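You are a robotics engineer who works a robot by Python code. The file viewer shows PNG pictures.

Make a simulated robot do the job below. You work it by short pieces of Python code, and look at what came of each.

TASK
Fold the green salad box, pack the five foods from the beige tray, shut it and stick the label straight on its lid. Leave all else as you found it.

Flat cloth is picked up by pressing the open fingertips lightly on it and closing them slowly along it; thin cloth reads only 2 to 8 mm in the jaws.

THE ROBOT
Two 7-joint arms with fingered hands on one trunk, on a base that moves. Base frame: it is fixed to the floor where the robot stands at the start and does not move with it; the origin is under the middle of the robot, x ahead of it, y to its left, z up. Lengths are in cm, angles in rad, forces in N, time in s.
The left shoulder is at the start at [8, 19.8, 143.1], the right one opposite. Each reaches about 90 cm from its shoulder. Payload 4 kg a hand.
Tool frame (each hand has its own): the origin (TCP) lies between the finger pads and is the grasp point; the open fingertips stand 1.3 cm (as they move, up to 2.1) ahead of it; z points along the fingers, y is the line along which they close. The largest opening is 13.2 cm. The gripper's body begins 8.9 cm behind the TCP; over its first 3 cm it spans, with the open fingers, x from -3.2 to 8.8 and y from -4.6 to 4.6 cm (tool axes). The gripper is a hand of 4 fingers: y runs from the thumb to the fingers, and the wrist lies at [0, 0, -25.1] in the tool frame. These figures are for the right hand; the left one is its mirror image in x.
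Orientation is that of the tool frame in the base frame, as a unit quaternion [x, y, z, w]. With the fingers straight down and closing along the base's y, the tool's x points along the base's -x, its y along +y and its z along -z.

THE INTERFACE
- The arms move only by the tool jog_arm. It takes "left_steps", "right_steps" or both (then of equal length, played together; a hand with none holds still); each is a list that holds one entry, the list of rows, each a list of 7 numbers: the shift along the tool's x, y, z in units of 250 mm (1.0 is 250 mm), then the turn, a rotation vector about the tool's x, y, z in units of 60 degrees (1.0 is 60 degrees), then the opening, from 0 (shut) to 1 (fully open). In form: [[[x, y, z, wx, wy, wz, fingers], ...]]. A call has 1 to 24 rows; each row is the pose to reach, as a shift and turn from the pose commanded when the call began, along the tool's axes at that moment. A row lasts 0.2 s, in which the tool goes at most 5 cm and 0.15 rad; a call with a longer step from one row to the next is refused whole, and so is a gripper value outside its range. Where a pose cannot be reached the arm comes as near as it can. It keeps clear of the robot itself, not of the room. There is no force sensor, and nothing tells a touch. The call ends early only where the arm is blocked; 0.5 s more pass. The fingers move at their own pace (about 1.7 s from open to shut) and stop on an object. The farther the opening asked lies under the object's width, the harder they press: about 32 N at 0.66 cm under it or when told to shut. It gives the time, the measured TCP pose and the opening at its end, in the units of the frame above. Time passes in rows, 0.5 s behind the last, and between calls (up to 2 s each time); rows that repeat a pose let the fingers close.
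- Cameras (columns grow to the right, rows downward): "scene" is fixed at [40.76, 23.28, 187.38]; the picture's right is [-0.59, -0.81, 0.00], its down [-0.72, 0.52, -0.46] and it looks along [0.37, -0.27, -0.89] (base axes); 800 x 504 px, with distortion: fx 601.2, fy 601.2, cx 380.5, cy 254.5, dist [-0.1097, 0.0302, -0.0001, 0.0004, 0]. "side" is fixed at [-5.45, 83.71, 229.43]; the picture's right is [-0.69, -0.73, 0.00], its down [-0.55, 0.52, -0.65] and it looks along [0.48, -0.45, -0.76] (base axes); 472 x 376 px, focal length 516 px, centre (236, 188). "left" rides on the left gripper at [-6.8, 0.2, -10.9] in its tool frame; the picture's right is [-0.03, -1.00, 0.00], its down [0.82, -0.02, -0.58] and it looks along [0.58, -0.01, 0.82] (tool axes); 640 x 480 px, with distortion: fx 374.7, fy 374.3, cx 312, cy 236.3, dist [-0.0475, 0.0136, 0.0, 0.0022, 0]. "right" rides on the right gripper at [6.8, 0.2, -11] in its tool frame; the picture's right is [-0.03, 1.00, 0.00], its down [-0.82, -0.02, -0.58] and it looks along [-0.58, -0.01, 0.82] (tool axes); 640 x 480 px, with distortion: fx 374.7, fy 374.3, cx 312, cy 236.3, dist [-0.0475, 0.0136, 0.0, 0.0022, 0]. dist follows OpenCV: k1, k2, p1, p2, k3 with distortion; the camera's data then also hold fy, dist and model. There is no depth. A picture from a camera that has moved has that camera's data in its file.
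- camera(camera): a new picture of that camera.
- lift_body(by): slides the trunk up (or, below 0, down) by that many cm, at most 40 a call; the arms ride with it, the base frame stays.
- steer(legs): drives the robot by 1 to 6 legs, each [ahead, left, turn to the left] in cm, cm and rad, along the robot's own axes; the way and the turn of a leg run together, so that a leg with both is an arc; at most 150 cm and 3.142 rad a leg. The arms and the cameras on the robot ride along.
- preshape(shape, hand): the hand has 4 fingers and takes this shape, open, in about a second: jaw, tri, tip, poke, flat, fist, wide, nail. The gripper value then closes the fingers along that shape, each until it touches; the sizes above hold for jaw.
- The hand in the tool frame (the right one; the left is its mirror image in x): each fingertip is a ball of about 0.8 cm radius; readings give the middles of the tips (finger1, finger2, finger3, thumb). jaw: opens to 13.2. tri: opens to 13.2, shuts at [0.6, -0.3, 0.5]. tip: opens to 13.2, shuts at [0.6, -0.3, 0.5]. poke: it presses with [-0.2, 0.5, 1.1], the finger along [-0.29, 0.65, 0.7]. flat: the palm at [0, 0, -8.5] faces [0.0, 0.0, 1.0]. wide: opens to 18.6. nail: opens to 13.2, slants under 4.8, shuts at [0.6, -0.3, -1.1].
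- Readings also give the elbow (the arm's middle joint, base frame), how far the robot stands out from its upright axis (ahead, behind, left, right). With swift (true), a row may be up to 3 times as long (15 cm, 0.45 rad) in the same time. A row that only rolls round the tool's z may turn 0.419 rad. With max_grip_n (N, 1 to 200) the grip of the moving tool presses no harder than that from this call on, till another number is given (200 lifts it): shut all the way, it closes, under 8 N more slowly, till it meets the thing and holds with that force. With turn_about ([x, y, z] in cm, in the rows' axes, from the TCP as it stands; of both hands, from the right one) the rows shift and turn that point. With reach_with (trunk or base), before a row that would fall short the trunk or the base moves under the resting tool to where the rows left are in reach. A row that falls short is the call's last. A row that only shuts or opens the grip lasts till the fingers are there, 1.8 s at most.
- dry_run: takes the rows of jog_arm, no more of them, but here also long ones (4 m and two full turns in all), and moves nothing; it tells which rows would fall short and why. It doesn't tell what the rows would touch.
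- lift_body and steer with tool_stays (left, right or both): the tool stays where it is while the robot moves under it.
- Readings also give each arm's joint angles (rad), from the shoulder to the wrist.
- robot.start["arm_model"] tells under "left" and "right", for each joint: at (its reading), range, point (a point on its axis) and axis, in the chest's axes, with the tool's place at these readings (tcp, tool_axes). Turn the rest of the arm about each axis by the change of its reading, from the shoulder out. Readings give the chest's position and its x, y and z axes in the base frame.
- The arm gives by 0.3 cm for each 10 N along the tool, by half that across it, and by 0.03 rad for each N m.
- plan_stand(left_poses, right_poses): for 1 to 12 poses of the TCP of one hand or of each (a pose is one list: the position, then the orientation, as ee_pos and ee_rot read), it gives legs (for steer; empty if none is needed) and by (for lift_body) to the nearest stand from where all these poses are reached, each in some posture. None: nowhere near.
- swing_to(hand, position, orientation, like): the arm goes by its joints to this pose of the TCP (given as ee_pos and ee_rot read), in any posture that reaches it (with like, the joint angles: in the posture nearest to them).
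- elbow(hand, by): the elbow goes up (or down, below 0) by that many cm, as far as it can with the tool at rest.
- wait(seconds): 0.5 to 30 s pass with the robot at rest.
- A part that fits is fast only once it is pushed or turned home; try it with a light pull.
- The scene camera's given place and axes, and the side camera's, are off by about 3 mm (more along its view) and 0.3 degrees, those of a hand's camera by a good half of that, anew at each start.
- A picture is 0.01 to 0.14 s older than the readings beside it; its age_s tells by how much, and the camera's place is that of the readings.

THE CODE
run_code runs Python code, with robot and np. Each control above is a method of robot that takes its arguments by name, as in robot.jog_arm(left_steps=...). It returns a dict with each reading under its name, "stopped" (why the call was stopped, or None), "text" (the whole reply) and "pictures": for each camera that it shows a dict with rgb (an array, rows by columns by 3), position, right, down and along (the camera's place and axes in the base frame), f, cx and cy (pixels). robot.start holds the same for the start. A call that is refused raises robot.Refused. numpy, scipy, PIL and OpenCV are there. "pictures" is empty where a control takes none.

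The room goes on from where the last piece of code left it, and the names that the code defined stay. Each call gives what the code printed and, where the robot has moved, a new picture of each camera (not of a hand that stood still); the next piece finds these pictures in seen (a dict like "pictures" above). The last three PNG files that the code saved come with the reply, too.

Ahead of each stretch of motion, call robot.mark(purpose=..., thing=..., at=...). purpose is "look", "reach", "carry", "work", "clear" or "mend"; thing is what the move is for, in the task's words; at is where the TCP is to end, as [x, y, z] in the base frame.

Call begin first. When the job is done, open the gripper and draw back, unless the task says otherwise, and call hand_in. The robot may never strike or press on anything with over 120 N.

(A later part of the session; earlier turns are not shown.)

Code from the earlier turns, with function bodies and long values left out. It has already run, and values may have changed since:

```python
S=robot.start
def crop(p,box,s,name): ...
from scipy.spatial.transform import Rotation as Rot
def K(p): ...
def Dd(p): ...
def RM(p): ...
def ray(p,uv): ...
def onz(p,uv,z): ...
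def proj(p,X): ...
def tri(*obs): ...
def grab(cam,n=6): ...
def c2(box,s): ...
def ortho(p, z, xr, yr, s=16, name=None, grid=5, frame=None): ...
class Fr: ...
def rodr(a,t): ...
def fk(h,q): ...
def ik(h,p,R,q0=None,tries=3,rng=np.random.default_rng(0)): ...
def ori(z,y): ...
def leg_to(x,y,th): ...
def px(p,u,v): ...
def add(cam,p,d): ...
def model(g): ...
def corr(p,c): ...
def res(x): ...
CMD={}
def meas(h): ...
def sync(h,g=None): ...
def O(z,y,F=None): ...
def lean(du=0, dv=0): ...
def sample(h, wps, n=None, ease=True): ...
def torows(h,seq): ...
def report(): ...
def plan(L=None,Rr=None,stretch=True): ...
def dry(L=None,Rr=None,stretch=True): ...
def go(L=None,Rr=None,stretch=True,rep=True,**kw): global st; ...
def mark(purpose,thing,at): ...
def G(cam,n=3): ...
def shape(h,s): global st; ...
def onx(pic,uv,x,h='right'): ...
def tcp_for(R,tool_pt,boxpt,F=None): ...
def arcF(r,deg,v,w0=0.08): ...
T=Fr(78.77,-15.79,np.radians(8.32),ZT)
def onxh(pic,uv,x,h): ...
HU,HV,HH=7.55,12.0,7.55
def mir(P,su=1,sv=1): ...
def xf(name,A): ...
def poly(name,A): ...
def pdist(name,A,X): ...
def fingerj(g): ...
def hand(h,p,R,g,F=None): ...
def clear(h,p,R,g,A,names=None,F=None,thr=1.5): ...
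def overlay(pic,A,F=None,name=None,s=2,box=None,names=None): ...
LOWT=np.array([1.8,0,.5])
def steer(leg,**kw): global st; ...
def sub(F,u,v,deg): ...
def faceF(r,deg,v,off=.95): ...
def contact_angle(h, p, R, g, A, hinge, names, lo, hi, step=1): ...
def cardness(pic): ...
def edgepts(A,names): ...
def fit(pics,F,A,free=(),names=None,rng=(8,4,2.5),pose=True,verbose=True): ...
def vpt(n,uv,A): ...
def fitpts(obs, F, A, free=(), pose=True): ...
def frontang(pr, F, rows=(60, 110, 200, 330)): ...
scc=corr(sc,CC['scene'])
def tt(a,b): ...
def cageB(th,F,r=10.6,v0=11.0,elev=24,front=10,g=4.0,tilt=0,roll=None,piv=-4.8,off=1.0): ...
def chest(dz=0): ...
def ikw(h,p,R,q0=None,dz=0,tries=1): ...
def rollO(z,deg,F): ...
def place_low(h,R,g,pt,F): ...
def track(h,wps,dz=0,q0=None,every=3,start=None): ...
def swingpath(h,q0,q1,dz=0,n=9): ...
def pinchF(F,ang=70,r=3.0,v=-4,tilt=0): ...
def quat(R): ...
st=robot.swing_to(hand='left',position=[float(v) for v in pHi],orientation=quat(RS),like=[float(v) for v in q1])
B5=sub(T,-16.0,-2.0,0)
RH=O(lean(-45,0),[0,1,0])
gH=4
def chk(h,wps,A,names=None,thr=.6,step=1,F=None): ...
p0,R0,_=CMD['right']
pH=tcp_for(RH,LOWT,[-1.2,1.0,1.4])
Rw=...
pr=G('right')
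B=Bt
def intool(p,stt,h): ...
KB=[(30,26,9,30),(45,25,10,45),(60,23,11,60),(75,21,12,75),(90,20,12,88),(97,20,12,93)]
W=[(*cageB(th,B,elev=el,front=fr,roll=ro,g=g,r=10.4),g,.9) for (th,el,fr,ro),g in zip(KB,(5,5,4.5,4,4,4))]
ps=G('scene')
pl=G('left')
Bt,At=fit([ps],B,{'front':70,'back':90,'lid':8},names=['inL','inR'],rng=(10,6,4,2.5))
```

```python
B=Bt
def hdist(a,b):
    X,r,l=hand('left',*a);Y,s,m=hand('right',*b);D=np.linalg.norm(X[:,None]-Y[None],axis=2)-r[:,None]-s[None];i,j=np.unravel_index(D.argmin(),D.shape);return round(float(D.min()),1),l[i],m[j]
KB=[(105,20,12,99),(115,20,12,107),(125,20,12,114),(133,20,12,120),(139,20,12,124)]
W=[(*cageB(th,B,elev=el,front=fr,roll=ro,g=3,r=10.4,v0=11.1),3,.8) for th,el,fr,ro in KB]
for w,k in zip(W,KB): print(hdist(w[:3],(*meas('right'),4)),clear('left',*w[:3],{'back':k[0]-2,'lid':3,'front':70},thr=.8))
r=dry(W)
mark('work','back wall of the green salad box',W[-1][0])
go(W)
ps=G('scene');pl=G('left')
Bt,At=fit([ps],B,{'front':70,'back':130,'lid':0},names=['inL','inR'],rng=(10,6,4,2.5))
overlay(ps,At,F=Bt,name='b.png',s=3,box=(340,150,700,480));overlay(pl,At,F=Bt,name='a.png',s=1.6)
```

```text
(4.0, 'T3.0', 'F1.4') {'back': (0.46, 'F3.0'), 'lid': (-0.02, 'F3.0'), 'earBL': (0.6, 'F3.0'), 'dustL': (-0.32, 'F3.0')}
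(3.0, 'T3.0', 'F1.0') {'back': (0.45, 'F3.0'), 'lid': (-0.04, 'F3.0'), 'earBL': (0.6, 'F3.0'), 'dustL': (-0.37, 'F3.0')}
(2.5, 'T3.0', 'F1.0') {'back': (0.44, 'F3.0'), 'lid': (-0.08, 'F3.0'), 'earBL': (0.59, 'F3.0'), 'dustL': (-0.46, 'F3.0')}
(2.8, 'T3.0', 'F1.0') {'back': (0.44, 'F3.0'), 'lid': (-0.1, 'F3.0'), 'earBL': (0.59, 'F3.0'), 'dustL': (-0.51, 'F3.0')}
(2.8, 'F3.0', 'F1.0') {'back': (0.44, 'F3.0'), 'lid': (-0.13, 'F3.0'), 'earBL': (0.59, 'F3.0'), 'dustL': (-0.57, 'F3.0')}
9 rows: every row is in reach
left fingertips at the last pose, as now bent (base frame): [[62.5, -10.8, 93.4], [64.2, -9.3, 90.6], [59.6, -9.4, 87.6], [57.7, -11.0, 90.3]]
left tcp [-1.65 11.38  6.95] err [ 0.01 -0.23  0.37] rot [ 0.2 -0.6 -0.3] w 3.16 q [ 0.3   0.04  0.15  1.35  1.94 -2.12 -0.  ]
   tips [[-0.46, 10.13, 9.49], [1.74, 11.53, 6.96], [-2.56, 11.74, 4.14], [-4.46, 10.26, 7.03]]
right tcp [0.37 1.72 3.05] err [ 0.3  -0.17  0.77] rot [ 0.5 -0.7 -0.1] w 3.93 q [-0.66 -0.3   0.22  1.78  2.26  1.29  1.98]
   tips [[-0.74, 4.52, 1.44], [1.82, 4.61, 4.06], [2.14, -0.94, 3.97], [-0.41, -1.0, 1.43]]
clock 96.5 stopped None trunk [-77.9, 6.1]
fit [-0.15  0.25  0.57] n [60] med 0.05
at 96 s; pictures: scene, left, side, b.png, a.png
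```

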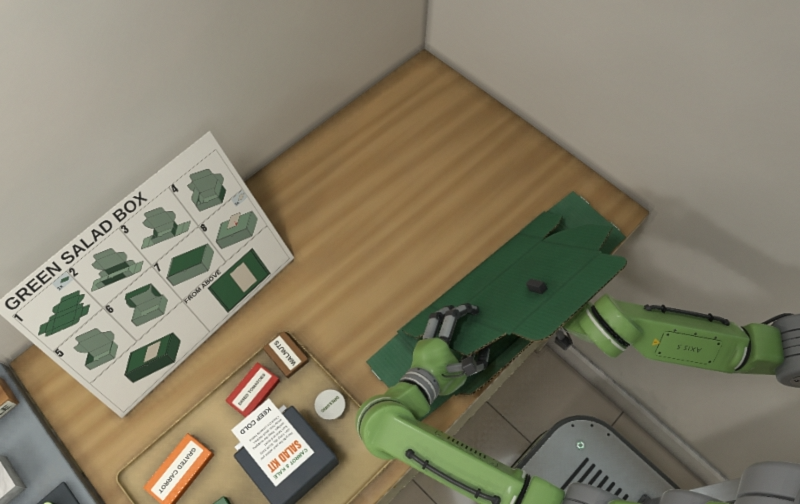

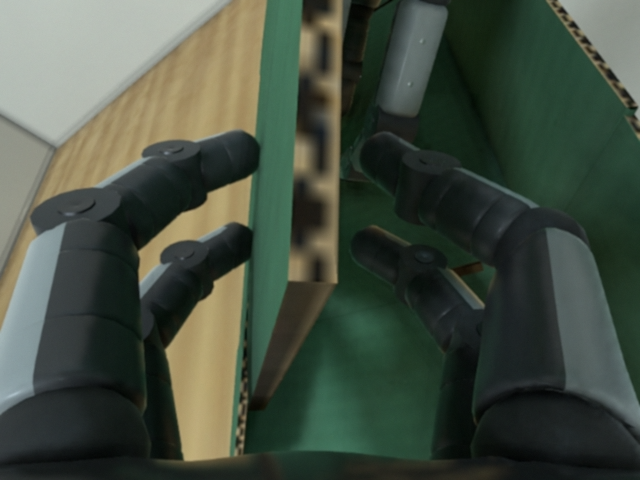

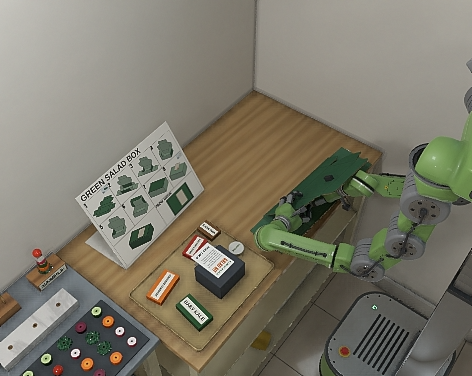

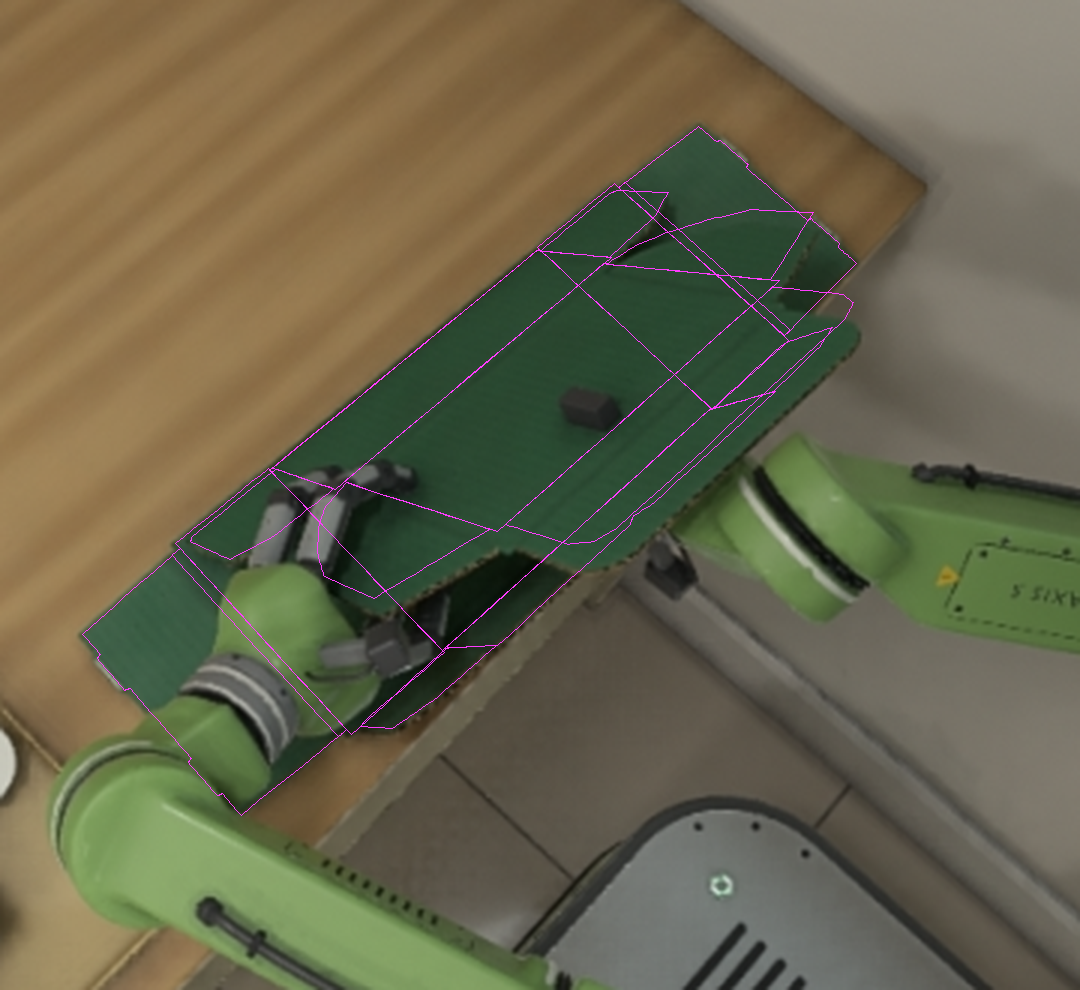

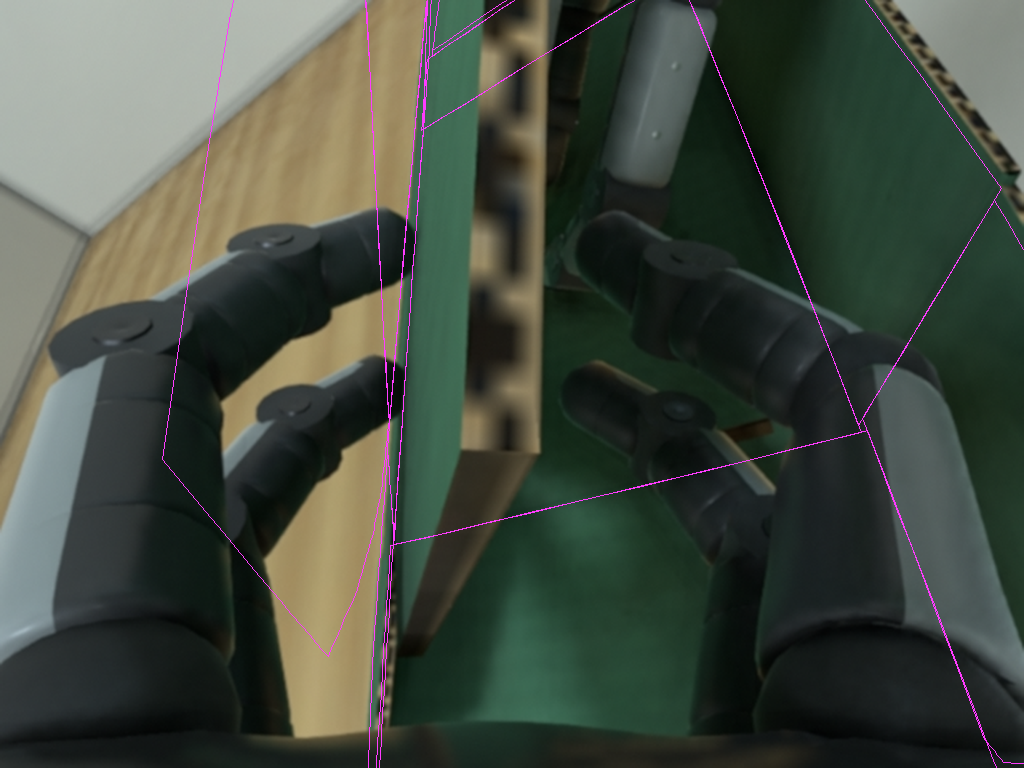

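```python
B=Bt;f_=c2((340,150),3)
print(fitpts([(ps,'earBR',(13.3,-18.95),f_(675,212)),(ps,'dustL',(27,17.55),f_(380,612)),(ps,'lid',(29.95,11.1),f_(505,551)),(ps,'lid',(29.95,-11.1),f_(778,302))],B,{'back':133,'lid':2},['back','lid','dustL'],pose=False)[1])
st=robot.wait(seconds=4);report()
KB=[(125,20,12,114,3),(110,20,12,102,3.5),(95,20,12,90,4),(80,21,12,78,4.5),(68,22,12,68,5)]
W=[(*cageB(th,B,elev=el,front=fr,roll=ro,g=g,r=10.4,v0=11.3),g,1.5) for th,el,fr,ro,g in KB]
mark('work','back wall of the green salad box',W[-1][0])
go(W)
ps=G('scene');pl=G('left')
Bt,At=fit([ps],B,{'front':70,'back':75,'lid':0},names=['inL','inR'],rng=(10,6,4,2.5))
overlay(ps,At,F=Bt,name='b.png',s=3,box=(300,90,680,440));overlay(pl,At,F=Bt,name='a.png',s=1.6)
```

```text
fitpts [  0.     0.     0.   147.17 -20.38  -3.89] [ 0.2  0.6 -0.   0.  -0.3 -0.2  1.8 -0.6]
{'back': np.float64(147.1738901865535), 'lid': np.float64(-20.381756037650195), 'dustL': np.float64(-3.8930447269820436)}
left tcp [-1.28 11.08  7.15] err [ 0.12 -0.3   0.57] rot [ 0.1 -0.7 -0.4] w 2.99 q [ 0.29  0.04  0.15  1.35  1.95 -2.11 -0.01]
   tips [[-0.23, 9.8, 9.61], [1.65, 11.21, 6.94], [-2.18, 11.44, 4.33], [-4.1, 9.99, 7.22]]
right tcp [0.53 1.58 3.07] err [ 0.29 -0.06  0.79] rot [ 0.5 -0.7 -0.1] w 4.01 q [-0.66 -0.3   0.22  1.78  2.26  1.29  1.99]
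   tips [[-0.45, 4.33, 1.36], [2.0, 4.46, 4.08], [2.26, -1.23, 3.94], [-0.26, -1.28, 1.39]]
clock 100.5 stopped None trunk [-77.9, 6.1]
left tcp [ 9.1  10.83 10.56] err [-0.16  0.08  0.11] rot [ 0.2 -0.2 -0.2] w 4.96 q [ 0.2   0.31  0.2   1.02  1.84 -1.98  0.9 ]
   tips [[12.86, 10.86, 11.06], [11.58, 11.91, 7.87], [5.64, 9.81, 9.68], [6.9, 8.85, 12.92]]
right tcp [0.49 1.57 3.03] err [ 0.25 -0.06  0.75] rot [ 0.4 -0.4 -0.2] w 4.2 q [-0.66 -0.29  0.23  1.78  2.26  1.3   1.98]
   tips [[-0.54, 4.49, 1.43], [1.98, 4.45, 4.03], [2.25, -1.17, 3.93], [-0.27, -1.31, 1.35]]
clock 103.5 stopped None trunk [-77.9, 6.1]
fit [ 0.   -0.    0.13] n [43] med 0.046
at 103 s; pictures: scene, left, side, b.png, a.png
```

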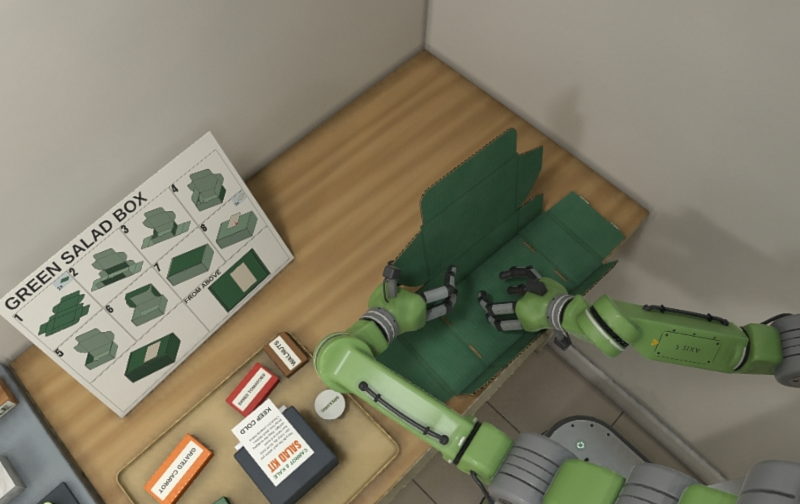

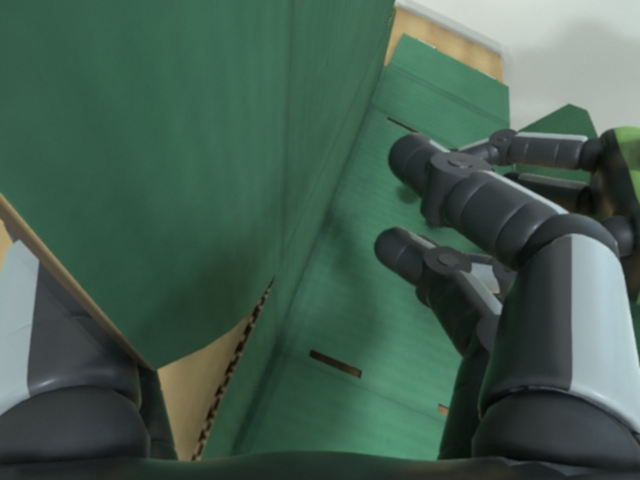

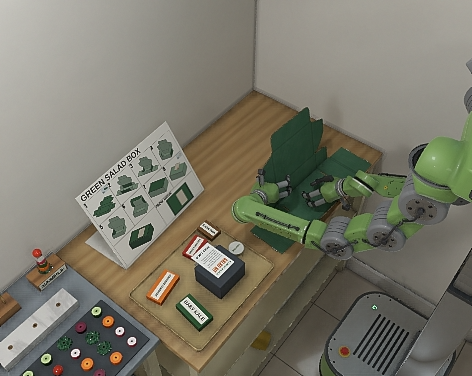

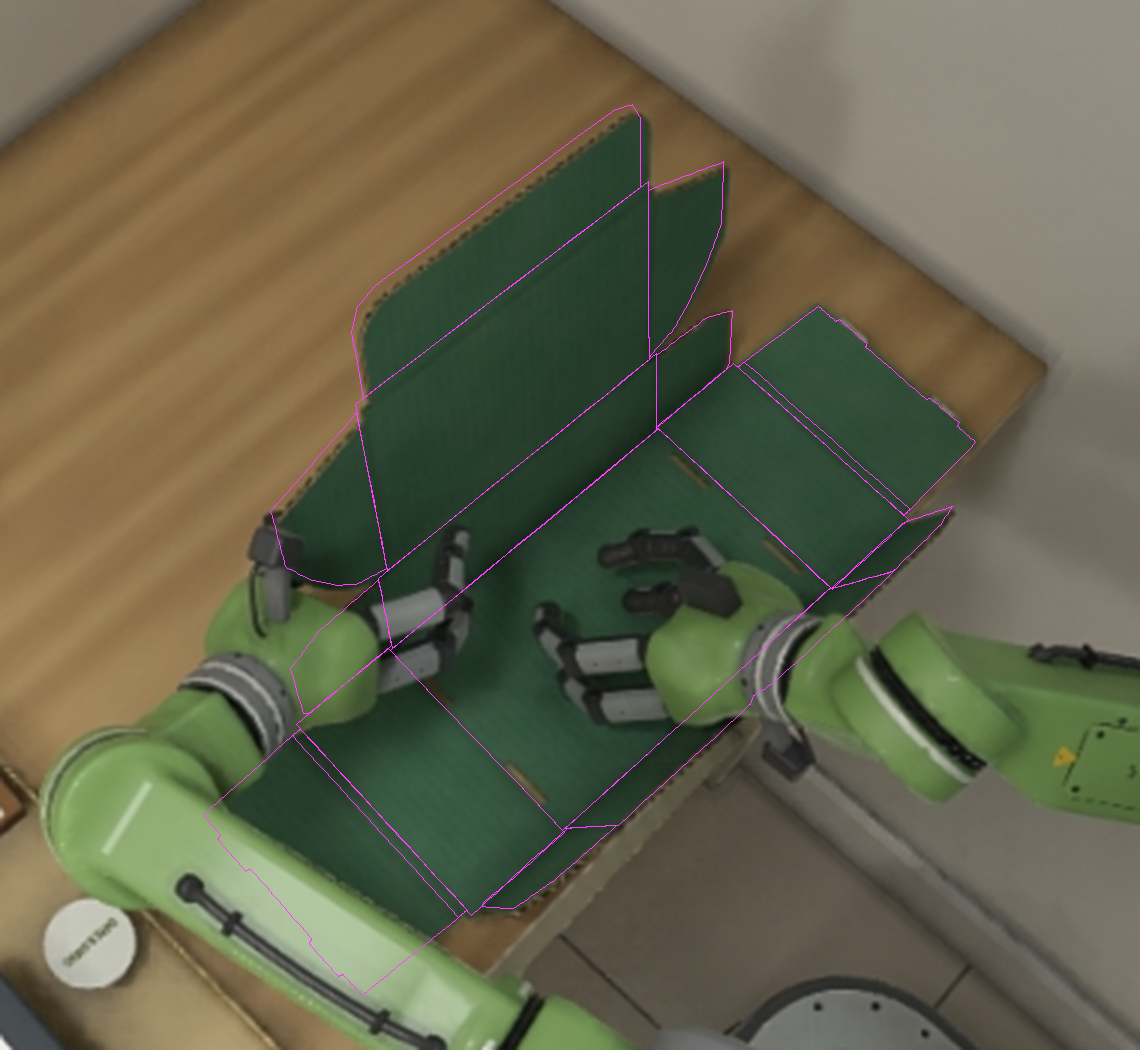

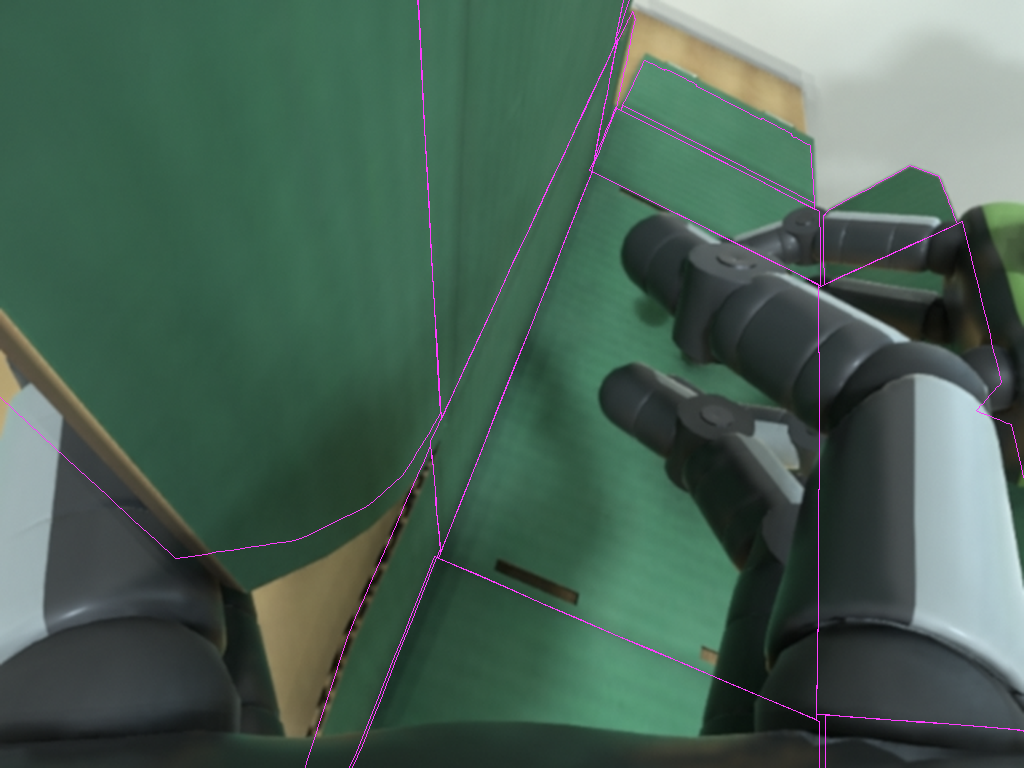

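```python
B=Bt;A={'front':69,'back':71,'lid':3}
B6=sub(T,-18.3,-2.5,8)
print(T.inv(B.o),np.degrees(B.th-T.th))
RE=lambda F,dv=50,du=-8:O(lean(du,dv),[1,0,0],F)
pl0,Rl0,_=CMD['left']
pWait=B6([8.3,23.5,8.0])
Lw=[(pl0+B.d([-.6,10,2.5]),RE(B,58),5,2.5),(pWait,RE(B6),5)]
chk('left',Lw,A,thr=.3)
pr0,Rr0,_=CMD['right']
pP,RP=pinchF(B,ang=69,r=4.0,v=-3.5);pA=pinchF(B,ang=69,r=11.3,v=-3.5)[0]
Rw=[(pr0+[0,0,2],Rr0,4,1.5),(pr0+B.d([-1.2,-1,10]),Rr0,4),(pA,RP,4),(pP,RP,3,2)]
chk('right',Rw,A,['front','earFR','earFL','back','lid'],thr=.3)
r=dry(Lw,Rw,False)
mark('reach','front wall of the green salad box',pP)
go(Lw,Rw,stretch=False)
ps=G('scene')
Bt,At=fit([ps],B,A,free=['back','lid'],names=['inL','inR','tuck','dustR','dustL','earBR'],rng=(10,6,4,2.5));print(At)
```

```text
[-16.148  -2.597   0.   ] -3.9026525772789333
0 [ 9.1 13.1 11.1] {'dustL': (0.24, 'F0.8')}
1 [ 9.  15.5 11.7] {'dustL': (0.12, 'F3.0')}
2 [ 8.9 17.9 12.3] {'dustL': (-0.35, 'F3.0')}
19 rows: every row is in reach
left fingertips at the last pose, as now bent (base frame): [[65.9, 3.4, 93.3], [65.3, 5.7, 90.6], [59.1, 3.3, 90.1], [59.8, 1.1, 93.0]]
right fingertips at the last pose, as now bent (base frame): [[52.1, -27.0, 86.1], [52.0, -23.4, 86.2], [57.2, -23.0, 88.2], [57.5, -26.6, 88.2]]
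left tcp [ 1.36 24.36  8.03] err [ 0.24 -0.29  0.03] rot [ 0.  -0.1 -0.4] w 4.98 q [ 0.47  0.08  0.35  1.34  1.78 -2.36  0.81]
   tips [[4.86, 23.67, 9.22], [4.43, 26.04, 6.52], [-1.83, 24.15, 6.14], [-1.4, 21.93, 8.96]]
right tcp [-9.07 -3.57  3.76] err [-0.09 -0.07 -0.07] rot [ 0.3  0.  -0.2] w 2.99 q [-0.55 -0.58  0.61  1.83  2.33  1.89 -0.02]
   tips [[-11.01, -5.43, 2.41], [-11.03, -1.7, 2.5], [-6.75, -1.76, 4.15], [-6.71, -5.43, 4.1]]
clock 108.4 stopped None trunk [-77.9, 6.1]
fit [-0.39  0.22  2.21 69.63  2.02] n [169] med 0.072
{'front': 69, 'back': 69.6, 'lid': 2.0}
at 108 s; pictures: scene, right, left, side
```

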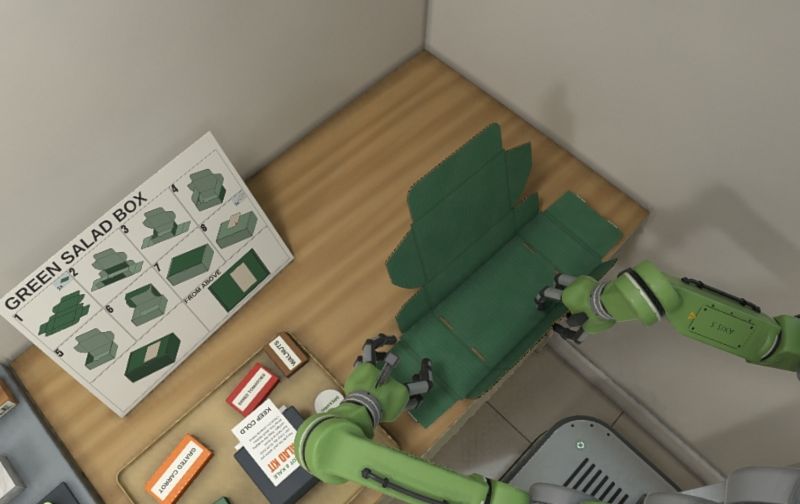

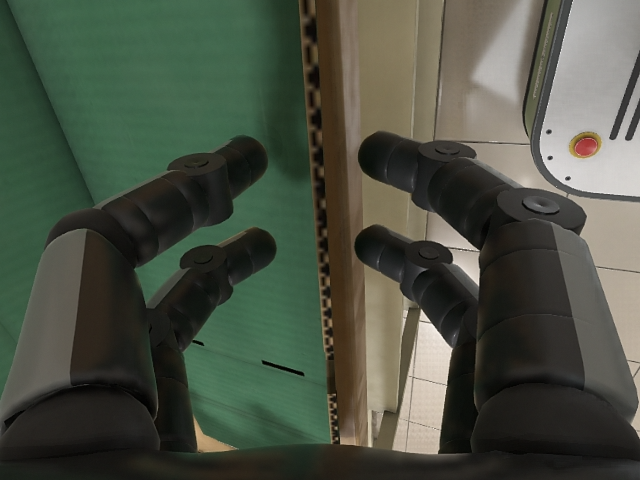

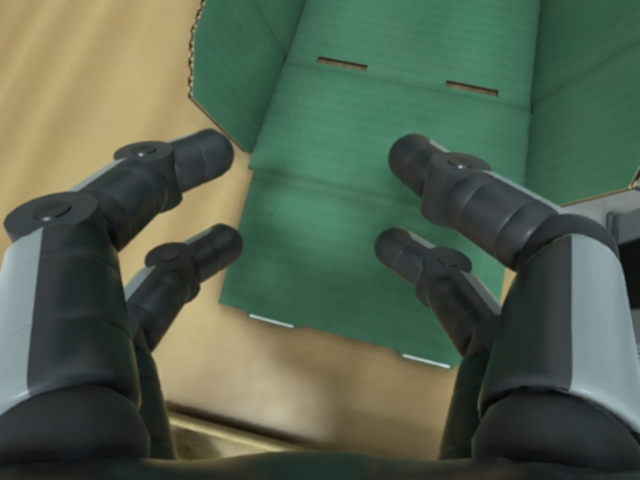

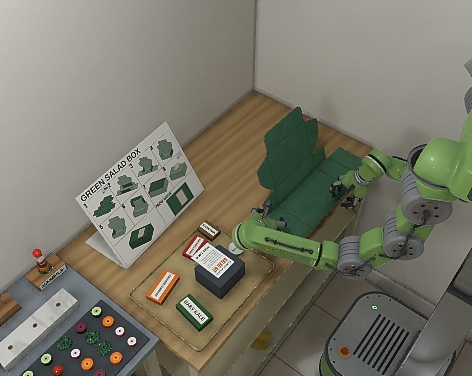

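```python
B=Bt
pP,RP=pinchF(B,ang=69,r=3.5,v=-3.5);p6,R6=pinchF(B6,ang=69,r=3.5,v=-3.5)
mark('carry','green salad box',p6)
go(None,[(pP,RP,1.5,-2),(pP,RP,0,-1),(pP,RP,0,-1),(p6,R6,0,-6)],max_grip_n=25)
B=B6
RV=O(lean(-2,0),[-1,0,0]);pV=B([0.8,-4,1.8])
pA=pinchF(B,ang=69,r=11.0,v=-3.5)[0]
Rw=[(p6-R6[:,2]*.3,R6,3,-2),(pA,R6,3,2.8),(B([-1,-4,10]),RV,3),(pV+[0,0,1.2],RV,3,2.8),(pV-[0,0,.85],RV,3,.7)]
chk('right',Rw,A,['front','earFR','earFL','back','lid'],thr=.3)
r=dry(None,Rw)
mark('reach','green salad box',pV)
go(None,Rw,max_grip_n=200)
ps=G('scene');pl=G('left')
Bt,At=fit([ps,pl],B,A,free=['back','lid'],names=['inL','inR','tuck','dustR','dustL','earBR','earBL'],rng=(10,6,4,2.5));print(At)
overlay(pl,At,F=Bt,name='a.png',s=1.6)
```

```text
left tcp [ 2.67 24.04  8.04] err [ 0.22 -0.32  0.04] rot [ 0.  -0.1 -0.4] w 4.98 q [ 0.47  0.08  0.35  1.34  1.78 -2.35  0.81]
   tips [[6.14, 23.21, 9.23], [5.8, 25.59, 6.53], [-0.53, 23.95, 6.15], [-0.18, 21.72, 8.97]]
right tcp [-9.74 -5.27  3.31] err [ 0.13 -0.14 -0.06] rot [ 0.  -0.2  0.1] w 0.14 q [-0.44 -0.66  0.59  1.9   2.48  1.78 -0.26]
   tips [[-10.08, -7.06, 2.72], [-10.53, -3.55, 2.6], [-9.42, -3.42, 3.21], [-8.87, -7.01, 3.05]]
clock 111.9 stopped None trunk [-77.9, 6.1]
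14 rows: every row is in reach
right fingertips at the last pose, as now bent (base frame): [[62.7, -26.6, 84.4], [61.8, -23.2, 84.2], [62.9, -22.8, 84.4], [63.9, -26.3, 84.3]]
left tcp [ 8.1  23.23  8.12] err [-0.2  -0.27  0.12] rot [ 0.  -0.1 -0.4] w 4.98 q [ 0.47  0.08  0.34  1.34  1.77 -2.35  0.81]
   tips [[11.38, 21.82, 9.32], [11.45, 24.23, 6.61], [4.93, 23.69, 6.23], [4.89, 21.43, 9.05]]
right tcp [ 0.93 -4.27  1.82] err [ 0.13 -0.27  0.87] rot [0.4 0.1 0. ] w 3.17 q [-0.29 -0.14  0.7   1.24  2.37  2.19 -0.62]
   tips [[-1.31, -6.06, 1.27], [-1.35, -2.53, 1.29], [3.25, -2.47, 1.37], [3.27, -6.09, 1.36]]
clock 115.2 stopped None trunk [-77.9, 6.1]
fit [-1.8  -0.22 -1.79 62.88  0.21] n [144, 34] med 0.05
{'front': 69, 'back': 62.9, 'lid': 0.2}
at 115 s; pictures: scene, right, side, a.png
```

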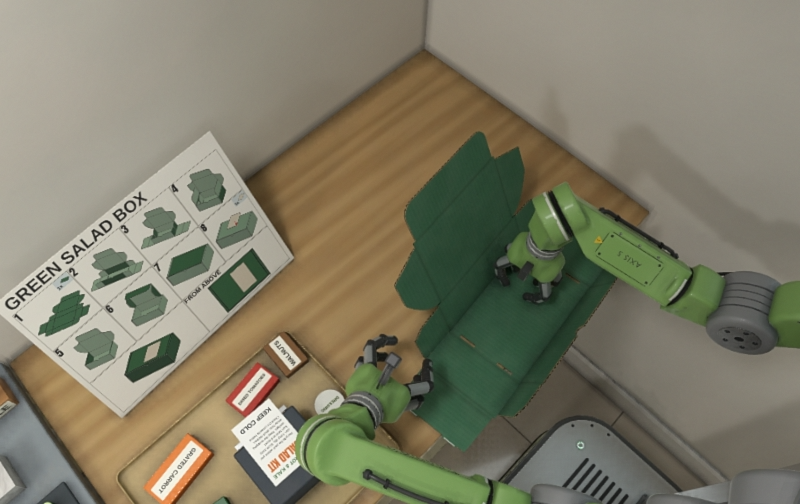

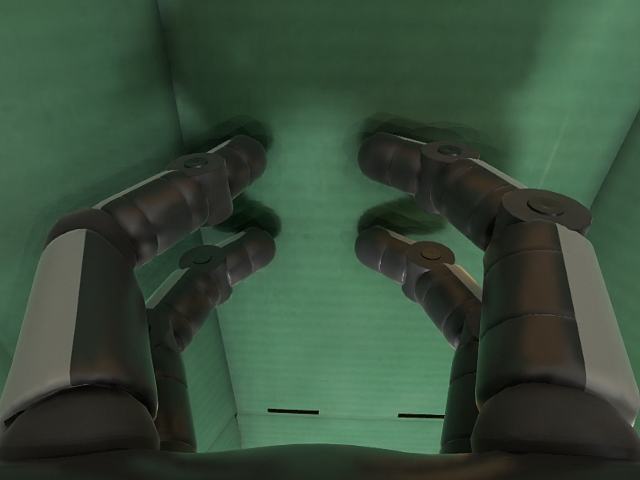

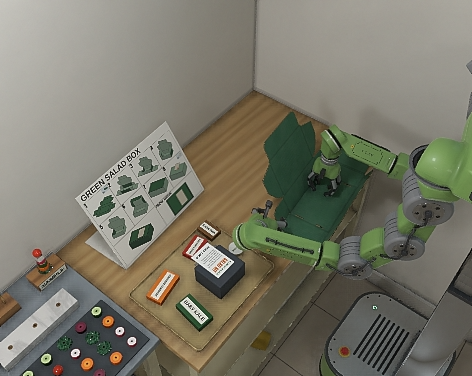

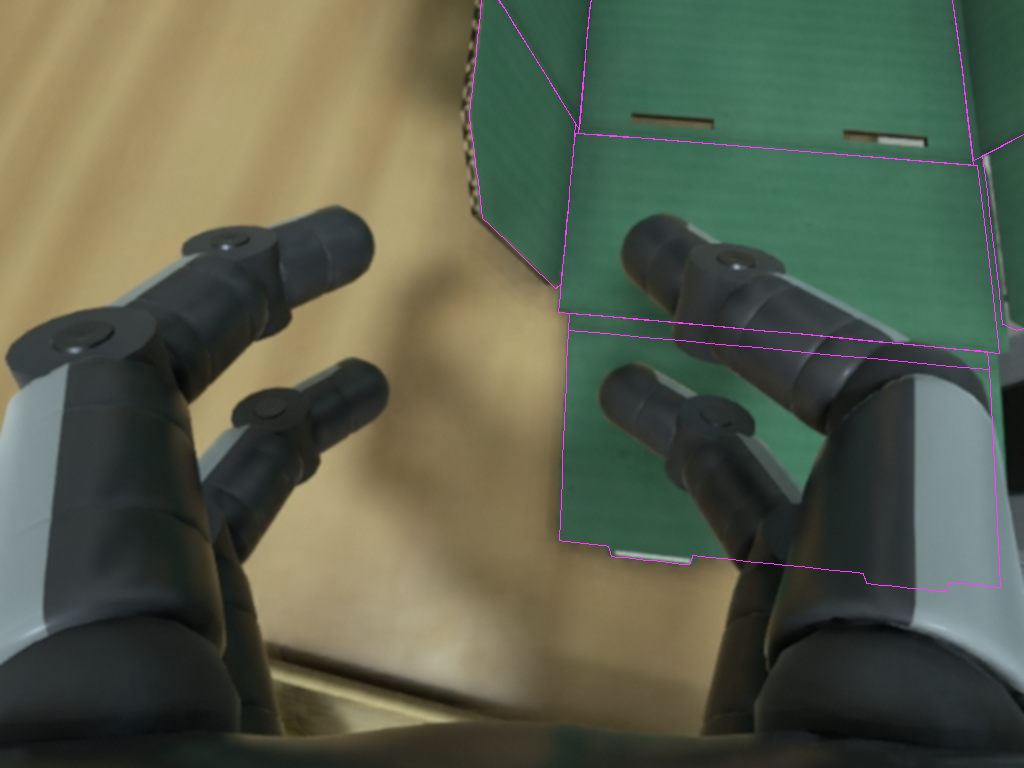

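```python
B=Bt;pd=G('side');pr=G('right')
Bt,At=fit([ps,pl,pd],B,At,free=['back','lid','front'],names=['inL','inR','tuck','dustR','dustL','earBR','earBL','earFL','earFR','front'],rng=(6,4,2.5));print(At)
overlay(ps,At,F=Bt,name='b.png',s=3.3,box=(360,110,660,470));overlay(pd,At,F=Bt,name='a.png',s=6,box=(230,90,400,270))
print(Bt.inv(T([[-25.2,v,0] for v in(-14,-2,10,24)])))
```

```text
fit [-0.02  0.03  0.01 62.68  0.68 67.83] n [200, 34, 166] med 0.07
{'front': 67.8, 'back': 62.7, 'lid': 0.7}
[[ -6.295 -10.446   0.   ]
 [ -4.995   1.484   0.   ]
 [ -3.696  13.413   0.   ]
 [ -2.179  27.331   0.   ]]
at 115 s; pictures: b.png, a.png
```

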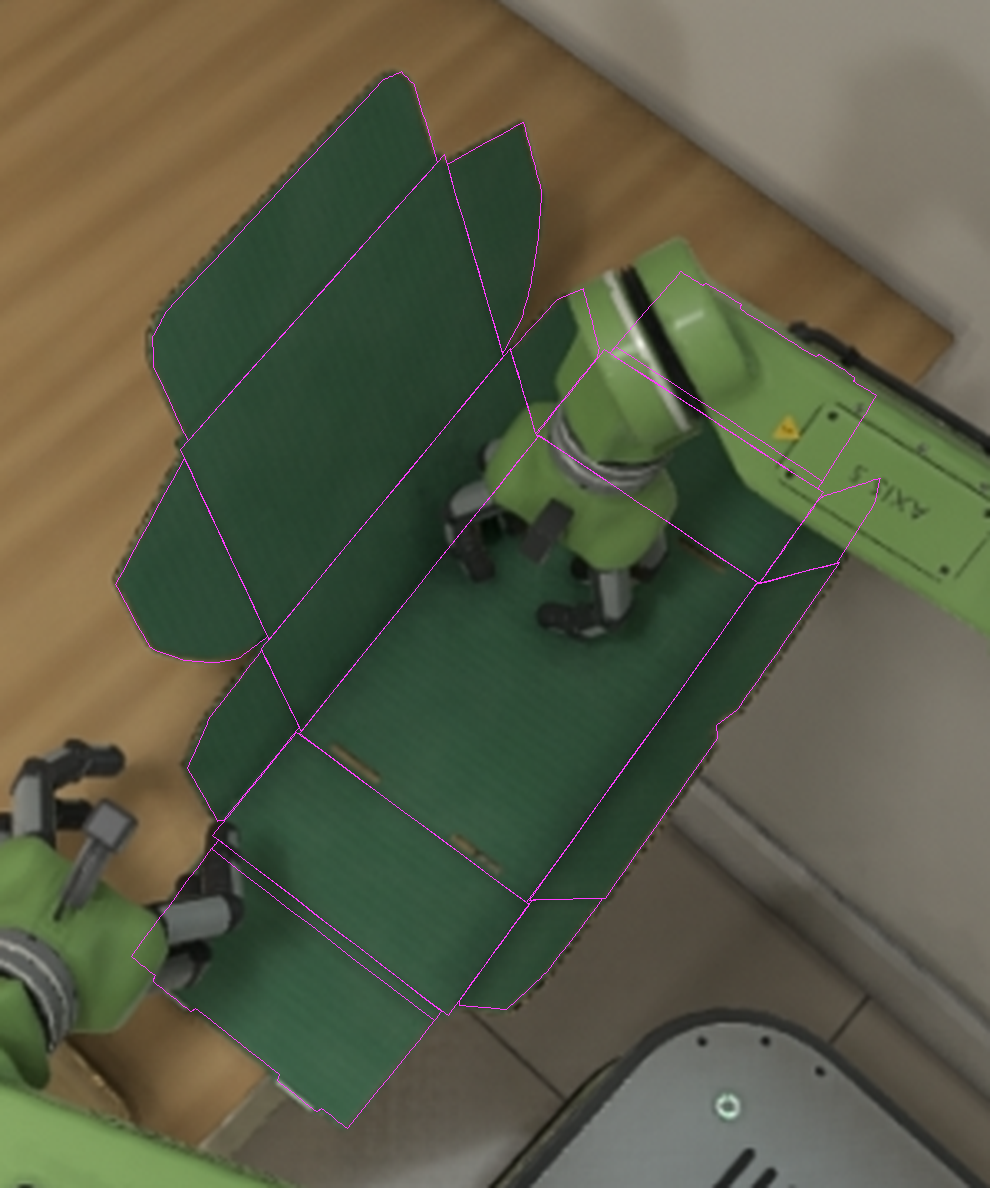

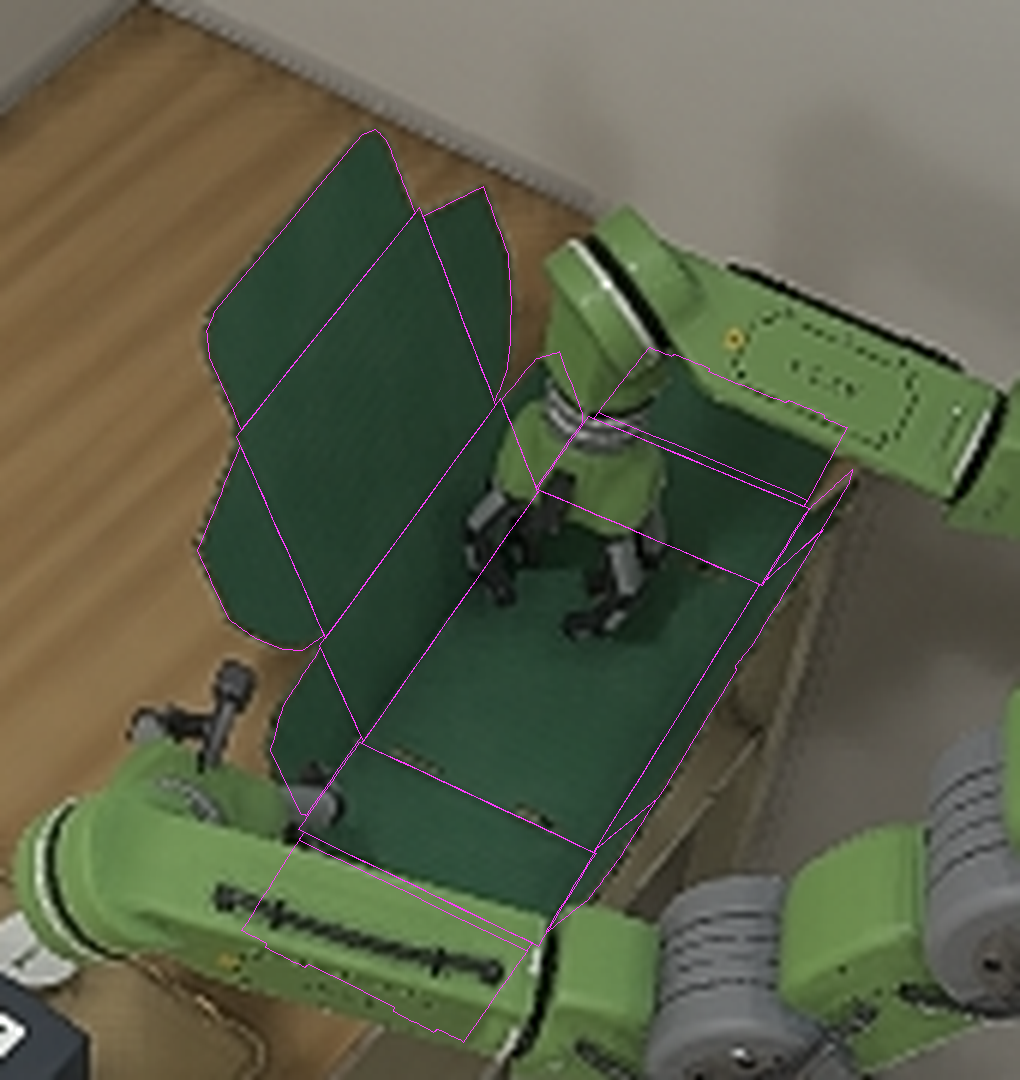

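```python
B=Bt;A=dict(At)
def push(h,R,g,tp,panel,q,A,F=None,gap=0.12,names=None):
    F=F or B;Rp,t=xf(panel,A);P=Rp@np.array([*q,0.])+t;n=-Rp[:,2]
    X0,r,_=hand(h,tcp_for(R,tp,P,F),R,g,F)
    for off in np.arange(6,-1,-.05):
        d=min((pdist(nm,A,X0+n*off)[0]-r).min() for nm in (names or [panel]))
        if d<gap: break
    return tcp_for(R,tp,P+n*off,F)
def show(h,w,A,skip=(),thr=.7):
    X,r,lab=hand(h,*w[:3]);print(B.inv(w[0]).round(1),'minh %.1f'%(X[:,2]-r).min(),'wrist',X[-4].round(0),{k:v for k,v in clear(h,*w[:3],A,thr=thr).items() if k not in skip})
REL=RE(B,50,-5);g=4.0;tp=[0,g/2+.8,.5]
WE=[]
for ph,rho,s,db in[(0,5.2,3.9,0),(20,5.3,3.9,3),(45,5.4,3.9,4),(70,5.4,3.9,3),(90,5.3,3.8,0),(110,5.3,3.7,-2),(125,5.3,3.7,-4),(136,5.3,3.7,-5)]:
    Aa={**A,'earBL':ph,'back':A['back']+db};w=(push('left',REL,g,tp,'earBL',(HU+s,11.8+rho),Aa),REL,g,1.3);WE.append(w);print(ph,end=' ');show('left',w,Aa)
print(hdist(WE[-1][:3],(*meas('right'),3)))
RY=O(lean(-6,0),[0,-1,0]);g2=1.0;WF=[]
for ph,rho,s,tp2 in[(0,5.2,4.3,[1.8,0,.5]),(25,5.2,4.2,[1.8,.6,.5]),(50,5.2,4.0,[1.8,1.3,.5]),(75,5.0,3.8,[0.6,1.3,.5]),(95,5.0,3.8,[-.6,1.3,.5]),(115,4.6,3.8,[-1.8,1.3,.5]),(136,4.2,3.8,[-1.8,1.3,.5])]:
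    Aa={**A,'earBL':70,'earFL':ph};w=(push('left',RY,g2,tp2,'earFL',(-HU-s,11.8+rho),Aa),RY,g2,1.3);WF.append(w);print(ph,end=' ');show('left',w,Aa)
print(hdist(WF[-1][:3],(*meas('right'),3)))
q=None
for w in (WE[0],WE[-1],WF[0],WF[-1]):
    e,q=ikw('left',w[0],w[1],q);print(round(e,2),q.round(2))
```

```text
0 [11.8 17.3  1. ] minh -1.6 wrist [10. 36. 17.] {'earBL': (-0.77, 'T2.8'), 'outL': (-0.89, 'T2.0'), 'topL': (-0.48, 'T1.8'), 'inL': (-0.19, 'T1.8')}
20 [ 9.8 19.1  2.3] minh -0.3 wrist [ 8. 38. 18.] {'earBL': (-0.88, 'T2.8'), 'outL': (-0.45, 'T3.0'), 'topL': (-0.5, 'T3.0'), 'inL': (-0.3, 'T3.0')}
45 [ 4.2 17.4  4.8] minh 2.2 wrist [ 3. 37. 21.] {'earBL': (0.1, 'F3.0')}
70 [ 2.4 16.1  5.6] minh 3.0 wrist [ 1. 35. 22.] {'earBL': (0.12, 'F3.0')}
90 [ 1.8 14.2  6.1] minh 3.5 wrist [ 0. 33. 22.] {'earBL': (0.09, 'F3.0')}
110 [ 1.6 12.   6.3] minh 3.7 wrist [ 0. 31. 22.] {'earBL': (0.09, 'F3.0')}
125 [ 2.2 10.3  6.2] minh 3.6 wrist [ 1. 29. 22.] {'earBL': (0.11, 'F3.0')}
136 [2.8 9.1 5.9] minh 3.3 wrist [ 1. 28. 22.] {'earBL': (0.08, 'F3.0')}
(8.0, 'F3.0', 'T0.8')
0 [-13.   17.    3.6] minh 2.1 wrist [-16.  17.  29.] {'front': (0.64, 'F1.2'), 'earFL': (0.1, 'F1.4')}
25 [-11.7  18.5   4. ] minh 2.5 wrist [-14.  19.  29.] {'earFL': (0.11, 'F1.4')}
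50 [-9.4 19.2  4.7] minh 3.3 wrist [-12.  19.  30.] {'earFL': (0.08, 'F1.2')}
75 [-6.1 18.1  5.5] minh 4.0 wrist [-9. 18. 30.] {'earFL': (0.09, 'F1.4')}
95 [-3.6 16.1  6.2] minh 4.7 wrist [-6. 16. 31.] {'earFL': (0.1, 'F1.4')}
115 [-2.3 13.6  6.3] minh 4.8 wrist [-5. 14. 31.] {'earFL': (0.08, 'F1.6')}
136 [-3.2 11.5  6. ] minh 4.5 wrist [-6. 12. 31.] {'earFL': (0.11, 'F1.6')}
(6.0, 'wrist', 'wrist')
0.0 [ 0.3   0.24  0.16  1.11  1.52 -1.99  0.49]
0.0 [ 0.12 -0.16  0.32  1.58  1.53 -2.    0.79]
0.0 [-0.46 -0.52  0.26  2.19  0.81 -2.34 -0.15]
0.0 [-0.44 -0.21  0.37  1.87  0.96 -2.54 -0.03]
at 115 s; pictures: none, as the robot has not moved
```

```python
def push(h,R,g,tp,panel,q,A,F=None,gap=0.12,names=None,o0=2.6):
    F=F or B;Rp,t=xf(panel,A);P=Rp@np.array([*q,0.])+t;n=-Rp[:,2]
    X0,r,_=hand(h,tcp_for(R,tp,P,F),R,g,F)
    for off in np.arange(o0,-1,-.05):
        d=min((pdist(nm,A,X0+n*off)[0]-r).min() for nm in (names or [panel]))
        if d<gap: break
    return tcp_for(R,tp,P+n*off,F)
REL=RE(B,52,-2);g=5.0;tp=[0,g/2+.8,.5]
WE=[]
for ph,rho,s,db in[(-3,5.8,4.7,0),(20,5.6,4.4,3),(45,5.5,4.0,4),(70,5.5,3.9,3),(90,5.3,3.8,0),(110,5.2,3.7,-2),(125,5.0,3.7,-4),(137,4.9,3.7,-5)]:
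    Aa={**A,'earBL':ph,'back':A['back']+db};w=(push('left',REL,g,tp,'earBL',(HU+s,11.8+rho),Aa),REL,g,1.3);WE.append(w);print(ph,end=' ');show('left',w,Aa)
WF=[]
for ph,rho,s,g,db in[(-3,5.8,4.7,5,0),(20,5.6,4.4,5,3),(45,5.7,4.0,6,4),(70,5.6,3.9,6.8,3),(90,5.3,3.8,6.8,0),(110,5.2,3.7,7,-2),(125,5.0,3.7,7.4,-4),(137,4.9,3.7,7.6,-5)]:
    Aa={**A,'earBL':max(70,ph),'earFL':ph,'front':A['front']+db};w=(push('left',REL,g,[0,-g/2-.8,.5],'earFL',(-HU-s,11.8+rho),Aa),REL,g,1.3);WF.append(w);print(ph,end=' ');show('left',w,Aa)
q=None
for w in (WE[0],WE[-1],WF[0],WF[-1]):
    e,q=ikw('left',w[0],w[1],q);print(round(e,2),q.round(2))
print(B.inv(CMD['left'][0]))
```

```text
-3 [ 8.1 17.8  3.7] minh 1.1 wrist [ 8. 38. 19.] {'earBL': (0.11, 'F3.0')}
20 [ 5.9 18.1  4.4] minh 1.9 wrist [ 5. 38. 20.] {'earBL': (0.07, 'F3.0')}
45 [ 3.7 17.6  5. ] minh 2.4 wrist [ 3. 37. 20.] {'earBL': (0.12, 'F3.0')}
70 [ 1.8 16.1  5.7] minh 3.2 wrist [ 1. 36. 21.] {'earBL': (0.11, 'F3.0')}
90 [ 1.3 14.2  6.2] minh 3.6 wrist [ 1. 34. 22.] {'earBL': (0.09, 'F3.0')}
110 [ 1.3 12.1  6.3] minh 3.7 wrist [ 1. 32. 22.] {'earBL': (0.1, 'F3.0')}
125 [ 1.9 10.5  6.1] minh 3.5 wrist [ 1. 30. 22.] {'earBL': (0.11, 'F3.0')}
137 [2.7 9.4 5.7] minh 3.2 wrist [ 2. 29. 21.] {'earBL': (0.1, 'F3.0')}
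-3 [-7.7 18.   4.1] minh 1.6 wrist [-8. 38. 20.] {'earFL': (0.07, 'T3.0')}
20 [-5.5 18.1  4.7] minh 2.1 wrist [-6. 38. 20.] {'earFL': (0.08, 'T3.0')}
45 [-2.6 17.8  5.1] minh 2.5 wrist [-3. 38. 21.] {'earFL': (0.1, 'T3.0')}
70 [-0.4 16.2  5.6] minh 3.0 wrist [-1. 36. 21.] {'earFL': (0.1, 'T3.0'), 'earBL': (-0.25, 'F3.0')}
90 [ 0.1 14.4  6. ] minh 3.4 wrist [-0. 34. 21.] {'earFL': (0.09, 'T3.0'), 'earBL': (0.23, 'F3.0')}
110 [ 0.3 12.2  6.1] minh 3.5 wrist [-0. 32. 22.] {'earFL': (0.11, 'T3.0'), 'earBL': (0.19, 'F3.0')}
125 [-0.2 10.7  6. ] minh 3.4 wrist [-1. 30. 21.] {'earFL': (0.1, 'T3.0'), 'earBL': (0.53, 'F3.0')}
137 [-0.8  9.6  5.7] minh 3.1 wrist [-1. 29. 21.] {'earFL': (0.12, 'T3.0')}
0.0 [ 0.34  0.11  0.24  1.26  1.67 -2.18  0.65]
0.0 [ 0.14 -0.13  0.31  1.54  1.6  -2.04  0.78]
0.0 [ 0.48 -0.43  0.37  1.71  1.83 -2.43  0.77]
0.0 [ 0.15 -0.26  0.34  1.63  1.61 -2.06  0.79]
[ 9.375 23.986  8.   ]
at 115 s; pictures: none, as the robot has not moved
```

```python
pre=WE[0][0]+B.d([.8,4.8,.9]);pre2=WF[0][0]+B.d([-.8,4.8,.9])
W=[(pre,REL,5,2.5),(WE[0][0]+B.d([.6,0,0]),REL,5,2)]+WE[1:]
mark('work','rear left ear of the green salad box',W[-1][0])
go(W)
ps=G('scene');pl=G('left')
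overlay(pl,{**A,'earBL':133,'back':A['back']-4},name='a.png',s=1.6)
W=[(*WE[5][:3],2.5),(*WE[3][:3],2.5),(B([0,22.5,5.6]),REL,5,2.8),(pre2,REL,5,2.8)]
mark('reach','front left ear of the green salad box',pre2)
go(W)
ps=G('scene');pl=G('left')
Bt,At=fit([ps,pl],B,{**A,'earBL':70},free=['back','lid'],names=['inL','inR','tuck','dustR','dustL','earBR'],rng=(6,4,2.5));print(At)
overlay(ps,At,F=Bt,name='b.png',s=3.3,box=(360,110,660,470));overlay(pl,At,F=Bt,name='c.png',s=1.6)
```

```text
left tcp [2.71 9.3  5.88] err [ 0.06 -0.08  0.13] rot [-0.2 -0.3 -0.1] w 4.99 q [ 0.14 -0.16  0.35  1.52  1.6  -2.04  0.78]
   tips [[6.02, 7.92, 6.98], [6.04, 10.08, 4.2], [-0.51, 9.83, 4.1], [-0.54, 7.68, 7.0]]
right tcp [ 2.86 -3.9   1.86] err [ 0.13 -0.16  0.91] rot [0.1 0.2 0.1] w 3.03 q [-0.29 -0.14  0.7   1.23  2.37  2.2  -0.63]
   tips [[0.65, -5.86, 1.3], [0.52, -2.03, 1.24], [5.12, -2.02, 1.4], [5.26, -5.64, 1.41]]
clock 119.6 stopped None trunk [-77.9, 6.1]
left tcp [-8.41 22.46  5.09] err [ 0.04 -0.31  0.05] rot [-0.1 -0.5  0.1] w 4.98 q [ 0.65 -0.49  0.58  1.57  2.03 -2.71  0.88]
   tips [[-5.1, 21.09, 6.2], [-5.08, 23.25, 3.42], [-11.63, 22.99, 3.3], [-11.66, 20.83, 6.2]]
right tcp [ 2.85 -3.89  1.88] err [ 0.12 -0.16  0.93] rot [0.3 0.1 0. ] w 3.01 q [-0.29 -0.14  0.7   1.24  2.37  2.2  -0.63]
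   tips [[0.64, -5.85, 1.3], [0.51, -2.02, 1.26], [5.11, -2.02, 1.43], [5.24, -5.64, 1.43]]
clock 121.9 stopped None trunk [-77.5, 6.5]
fit [ 0.   -0.02 -0.16 58.96  1.46] n [138, 2] med 0.068
{'front': 67.8, 'back': 59.0, 'lid': 1.5, 'earBL': 70}
at 122 s; pictures: scene, left, side, a.png, b.png, c.png
```

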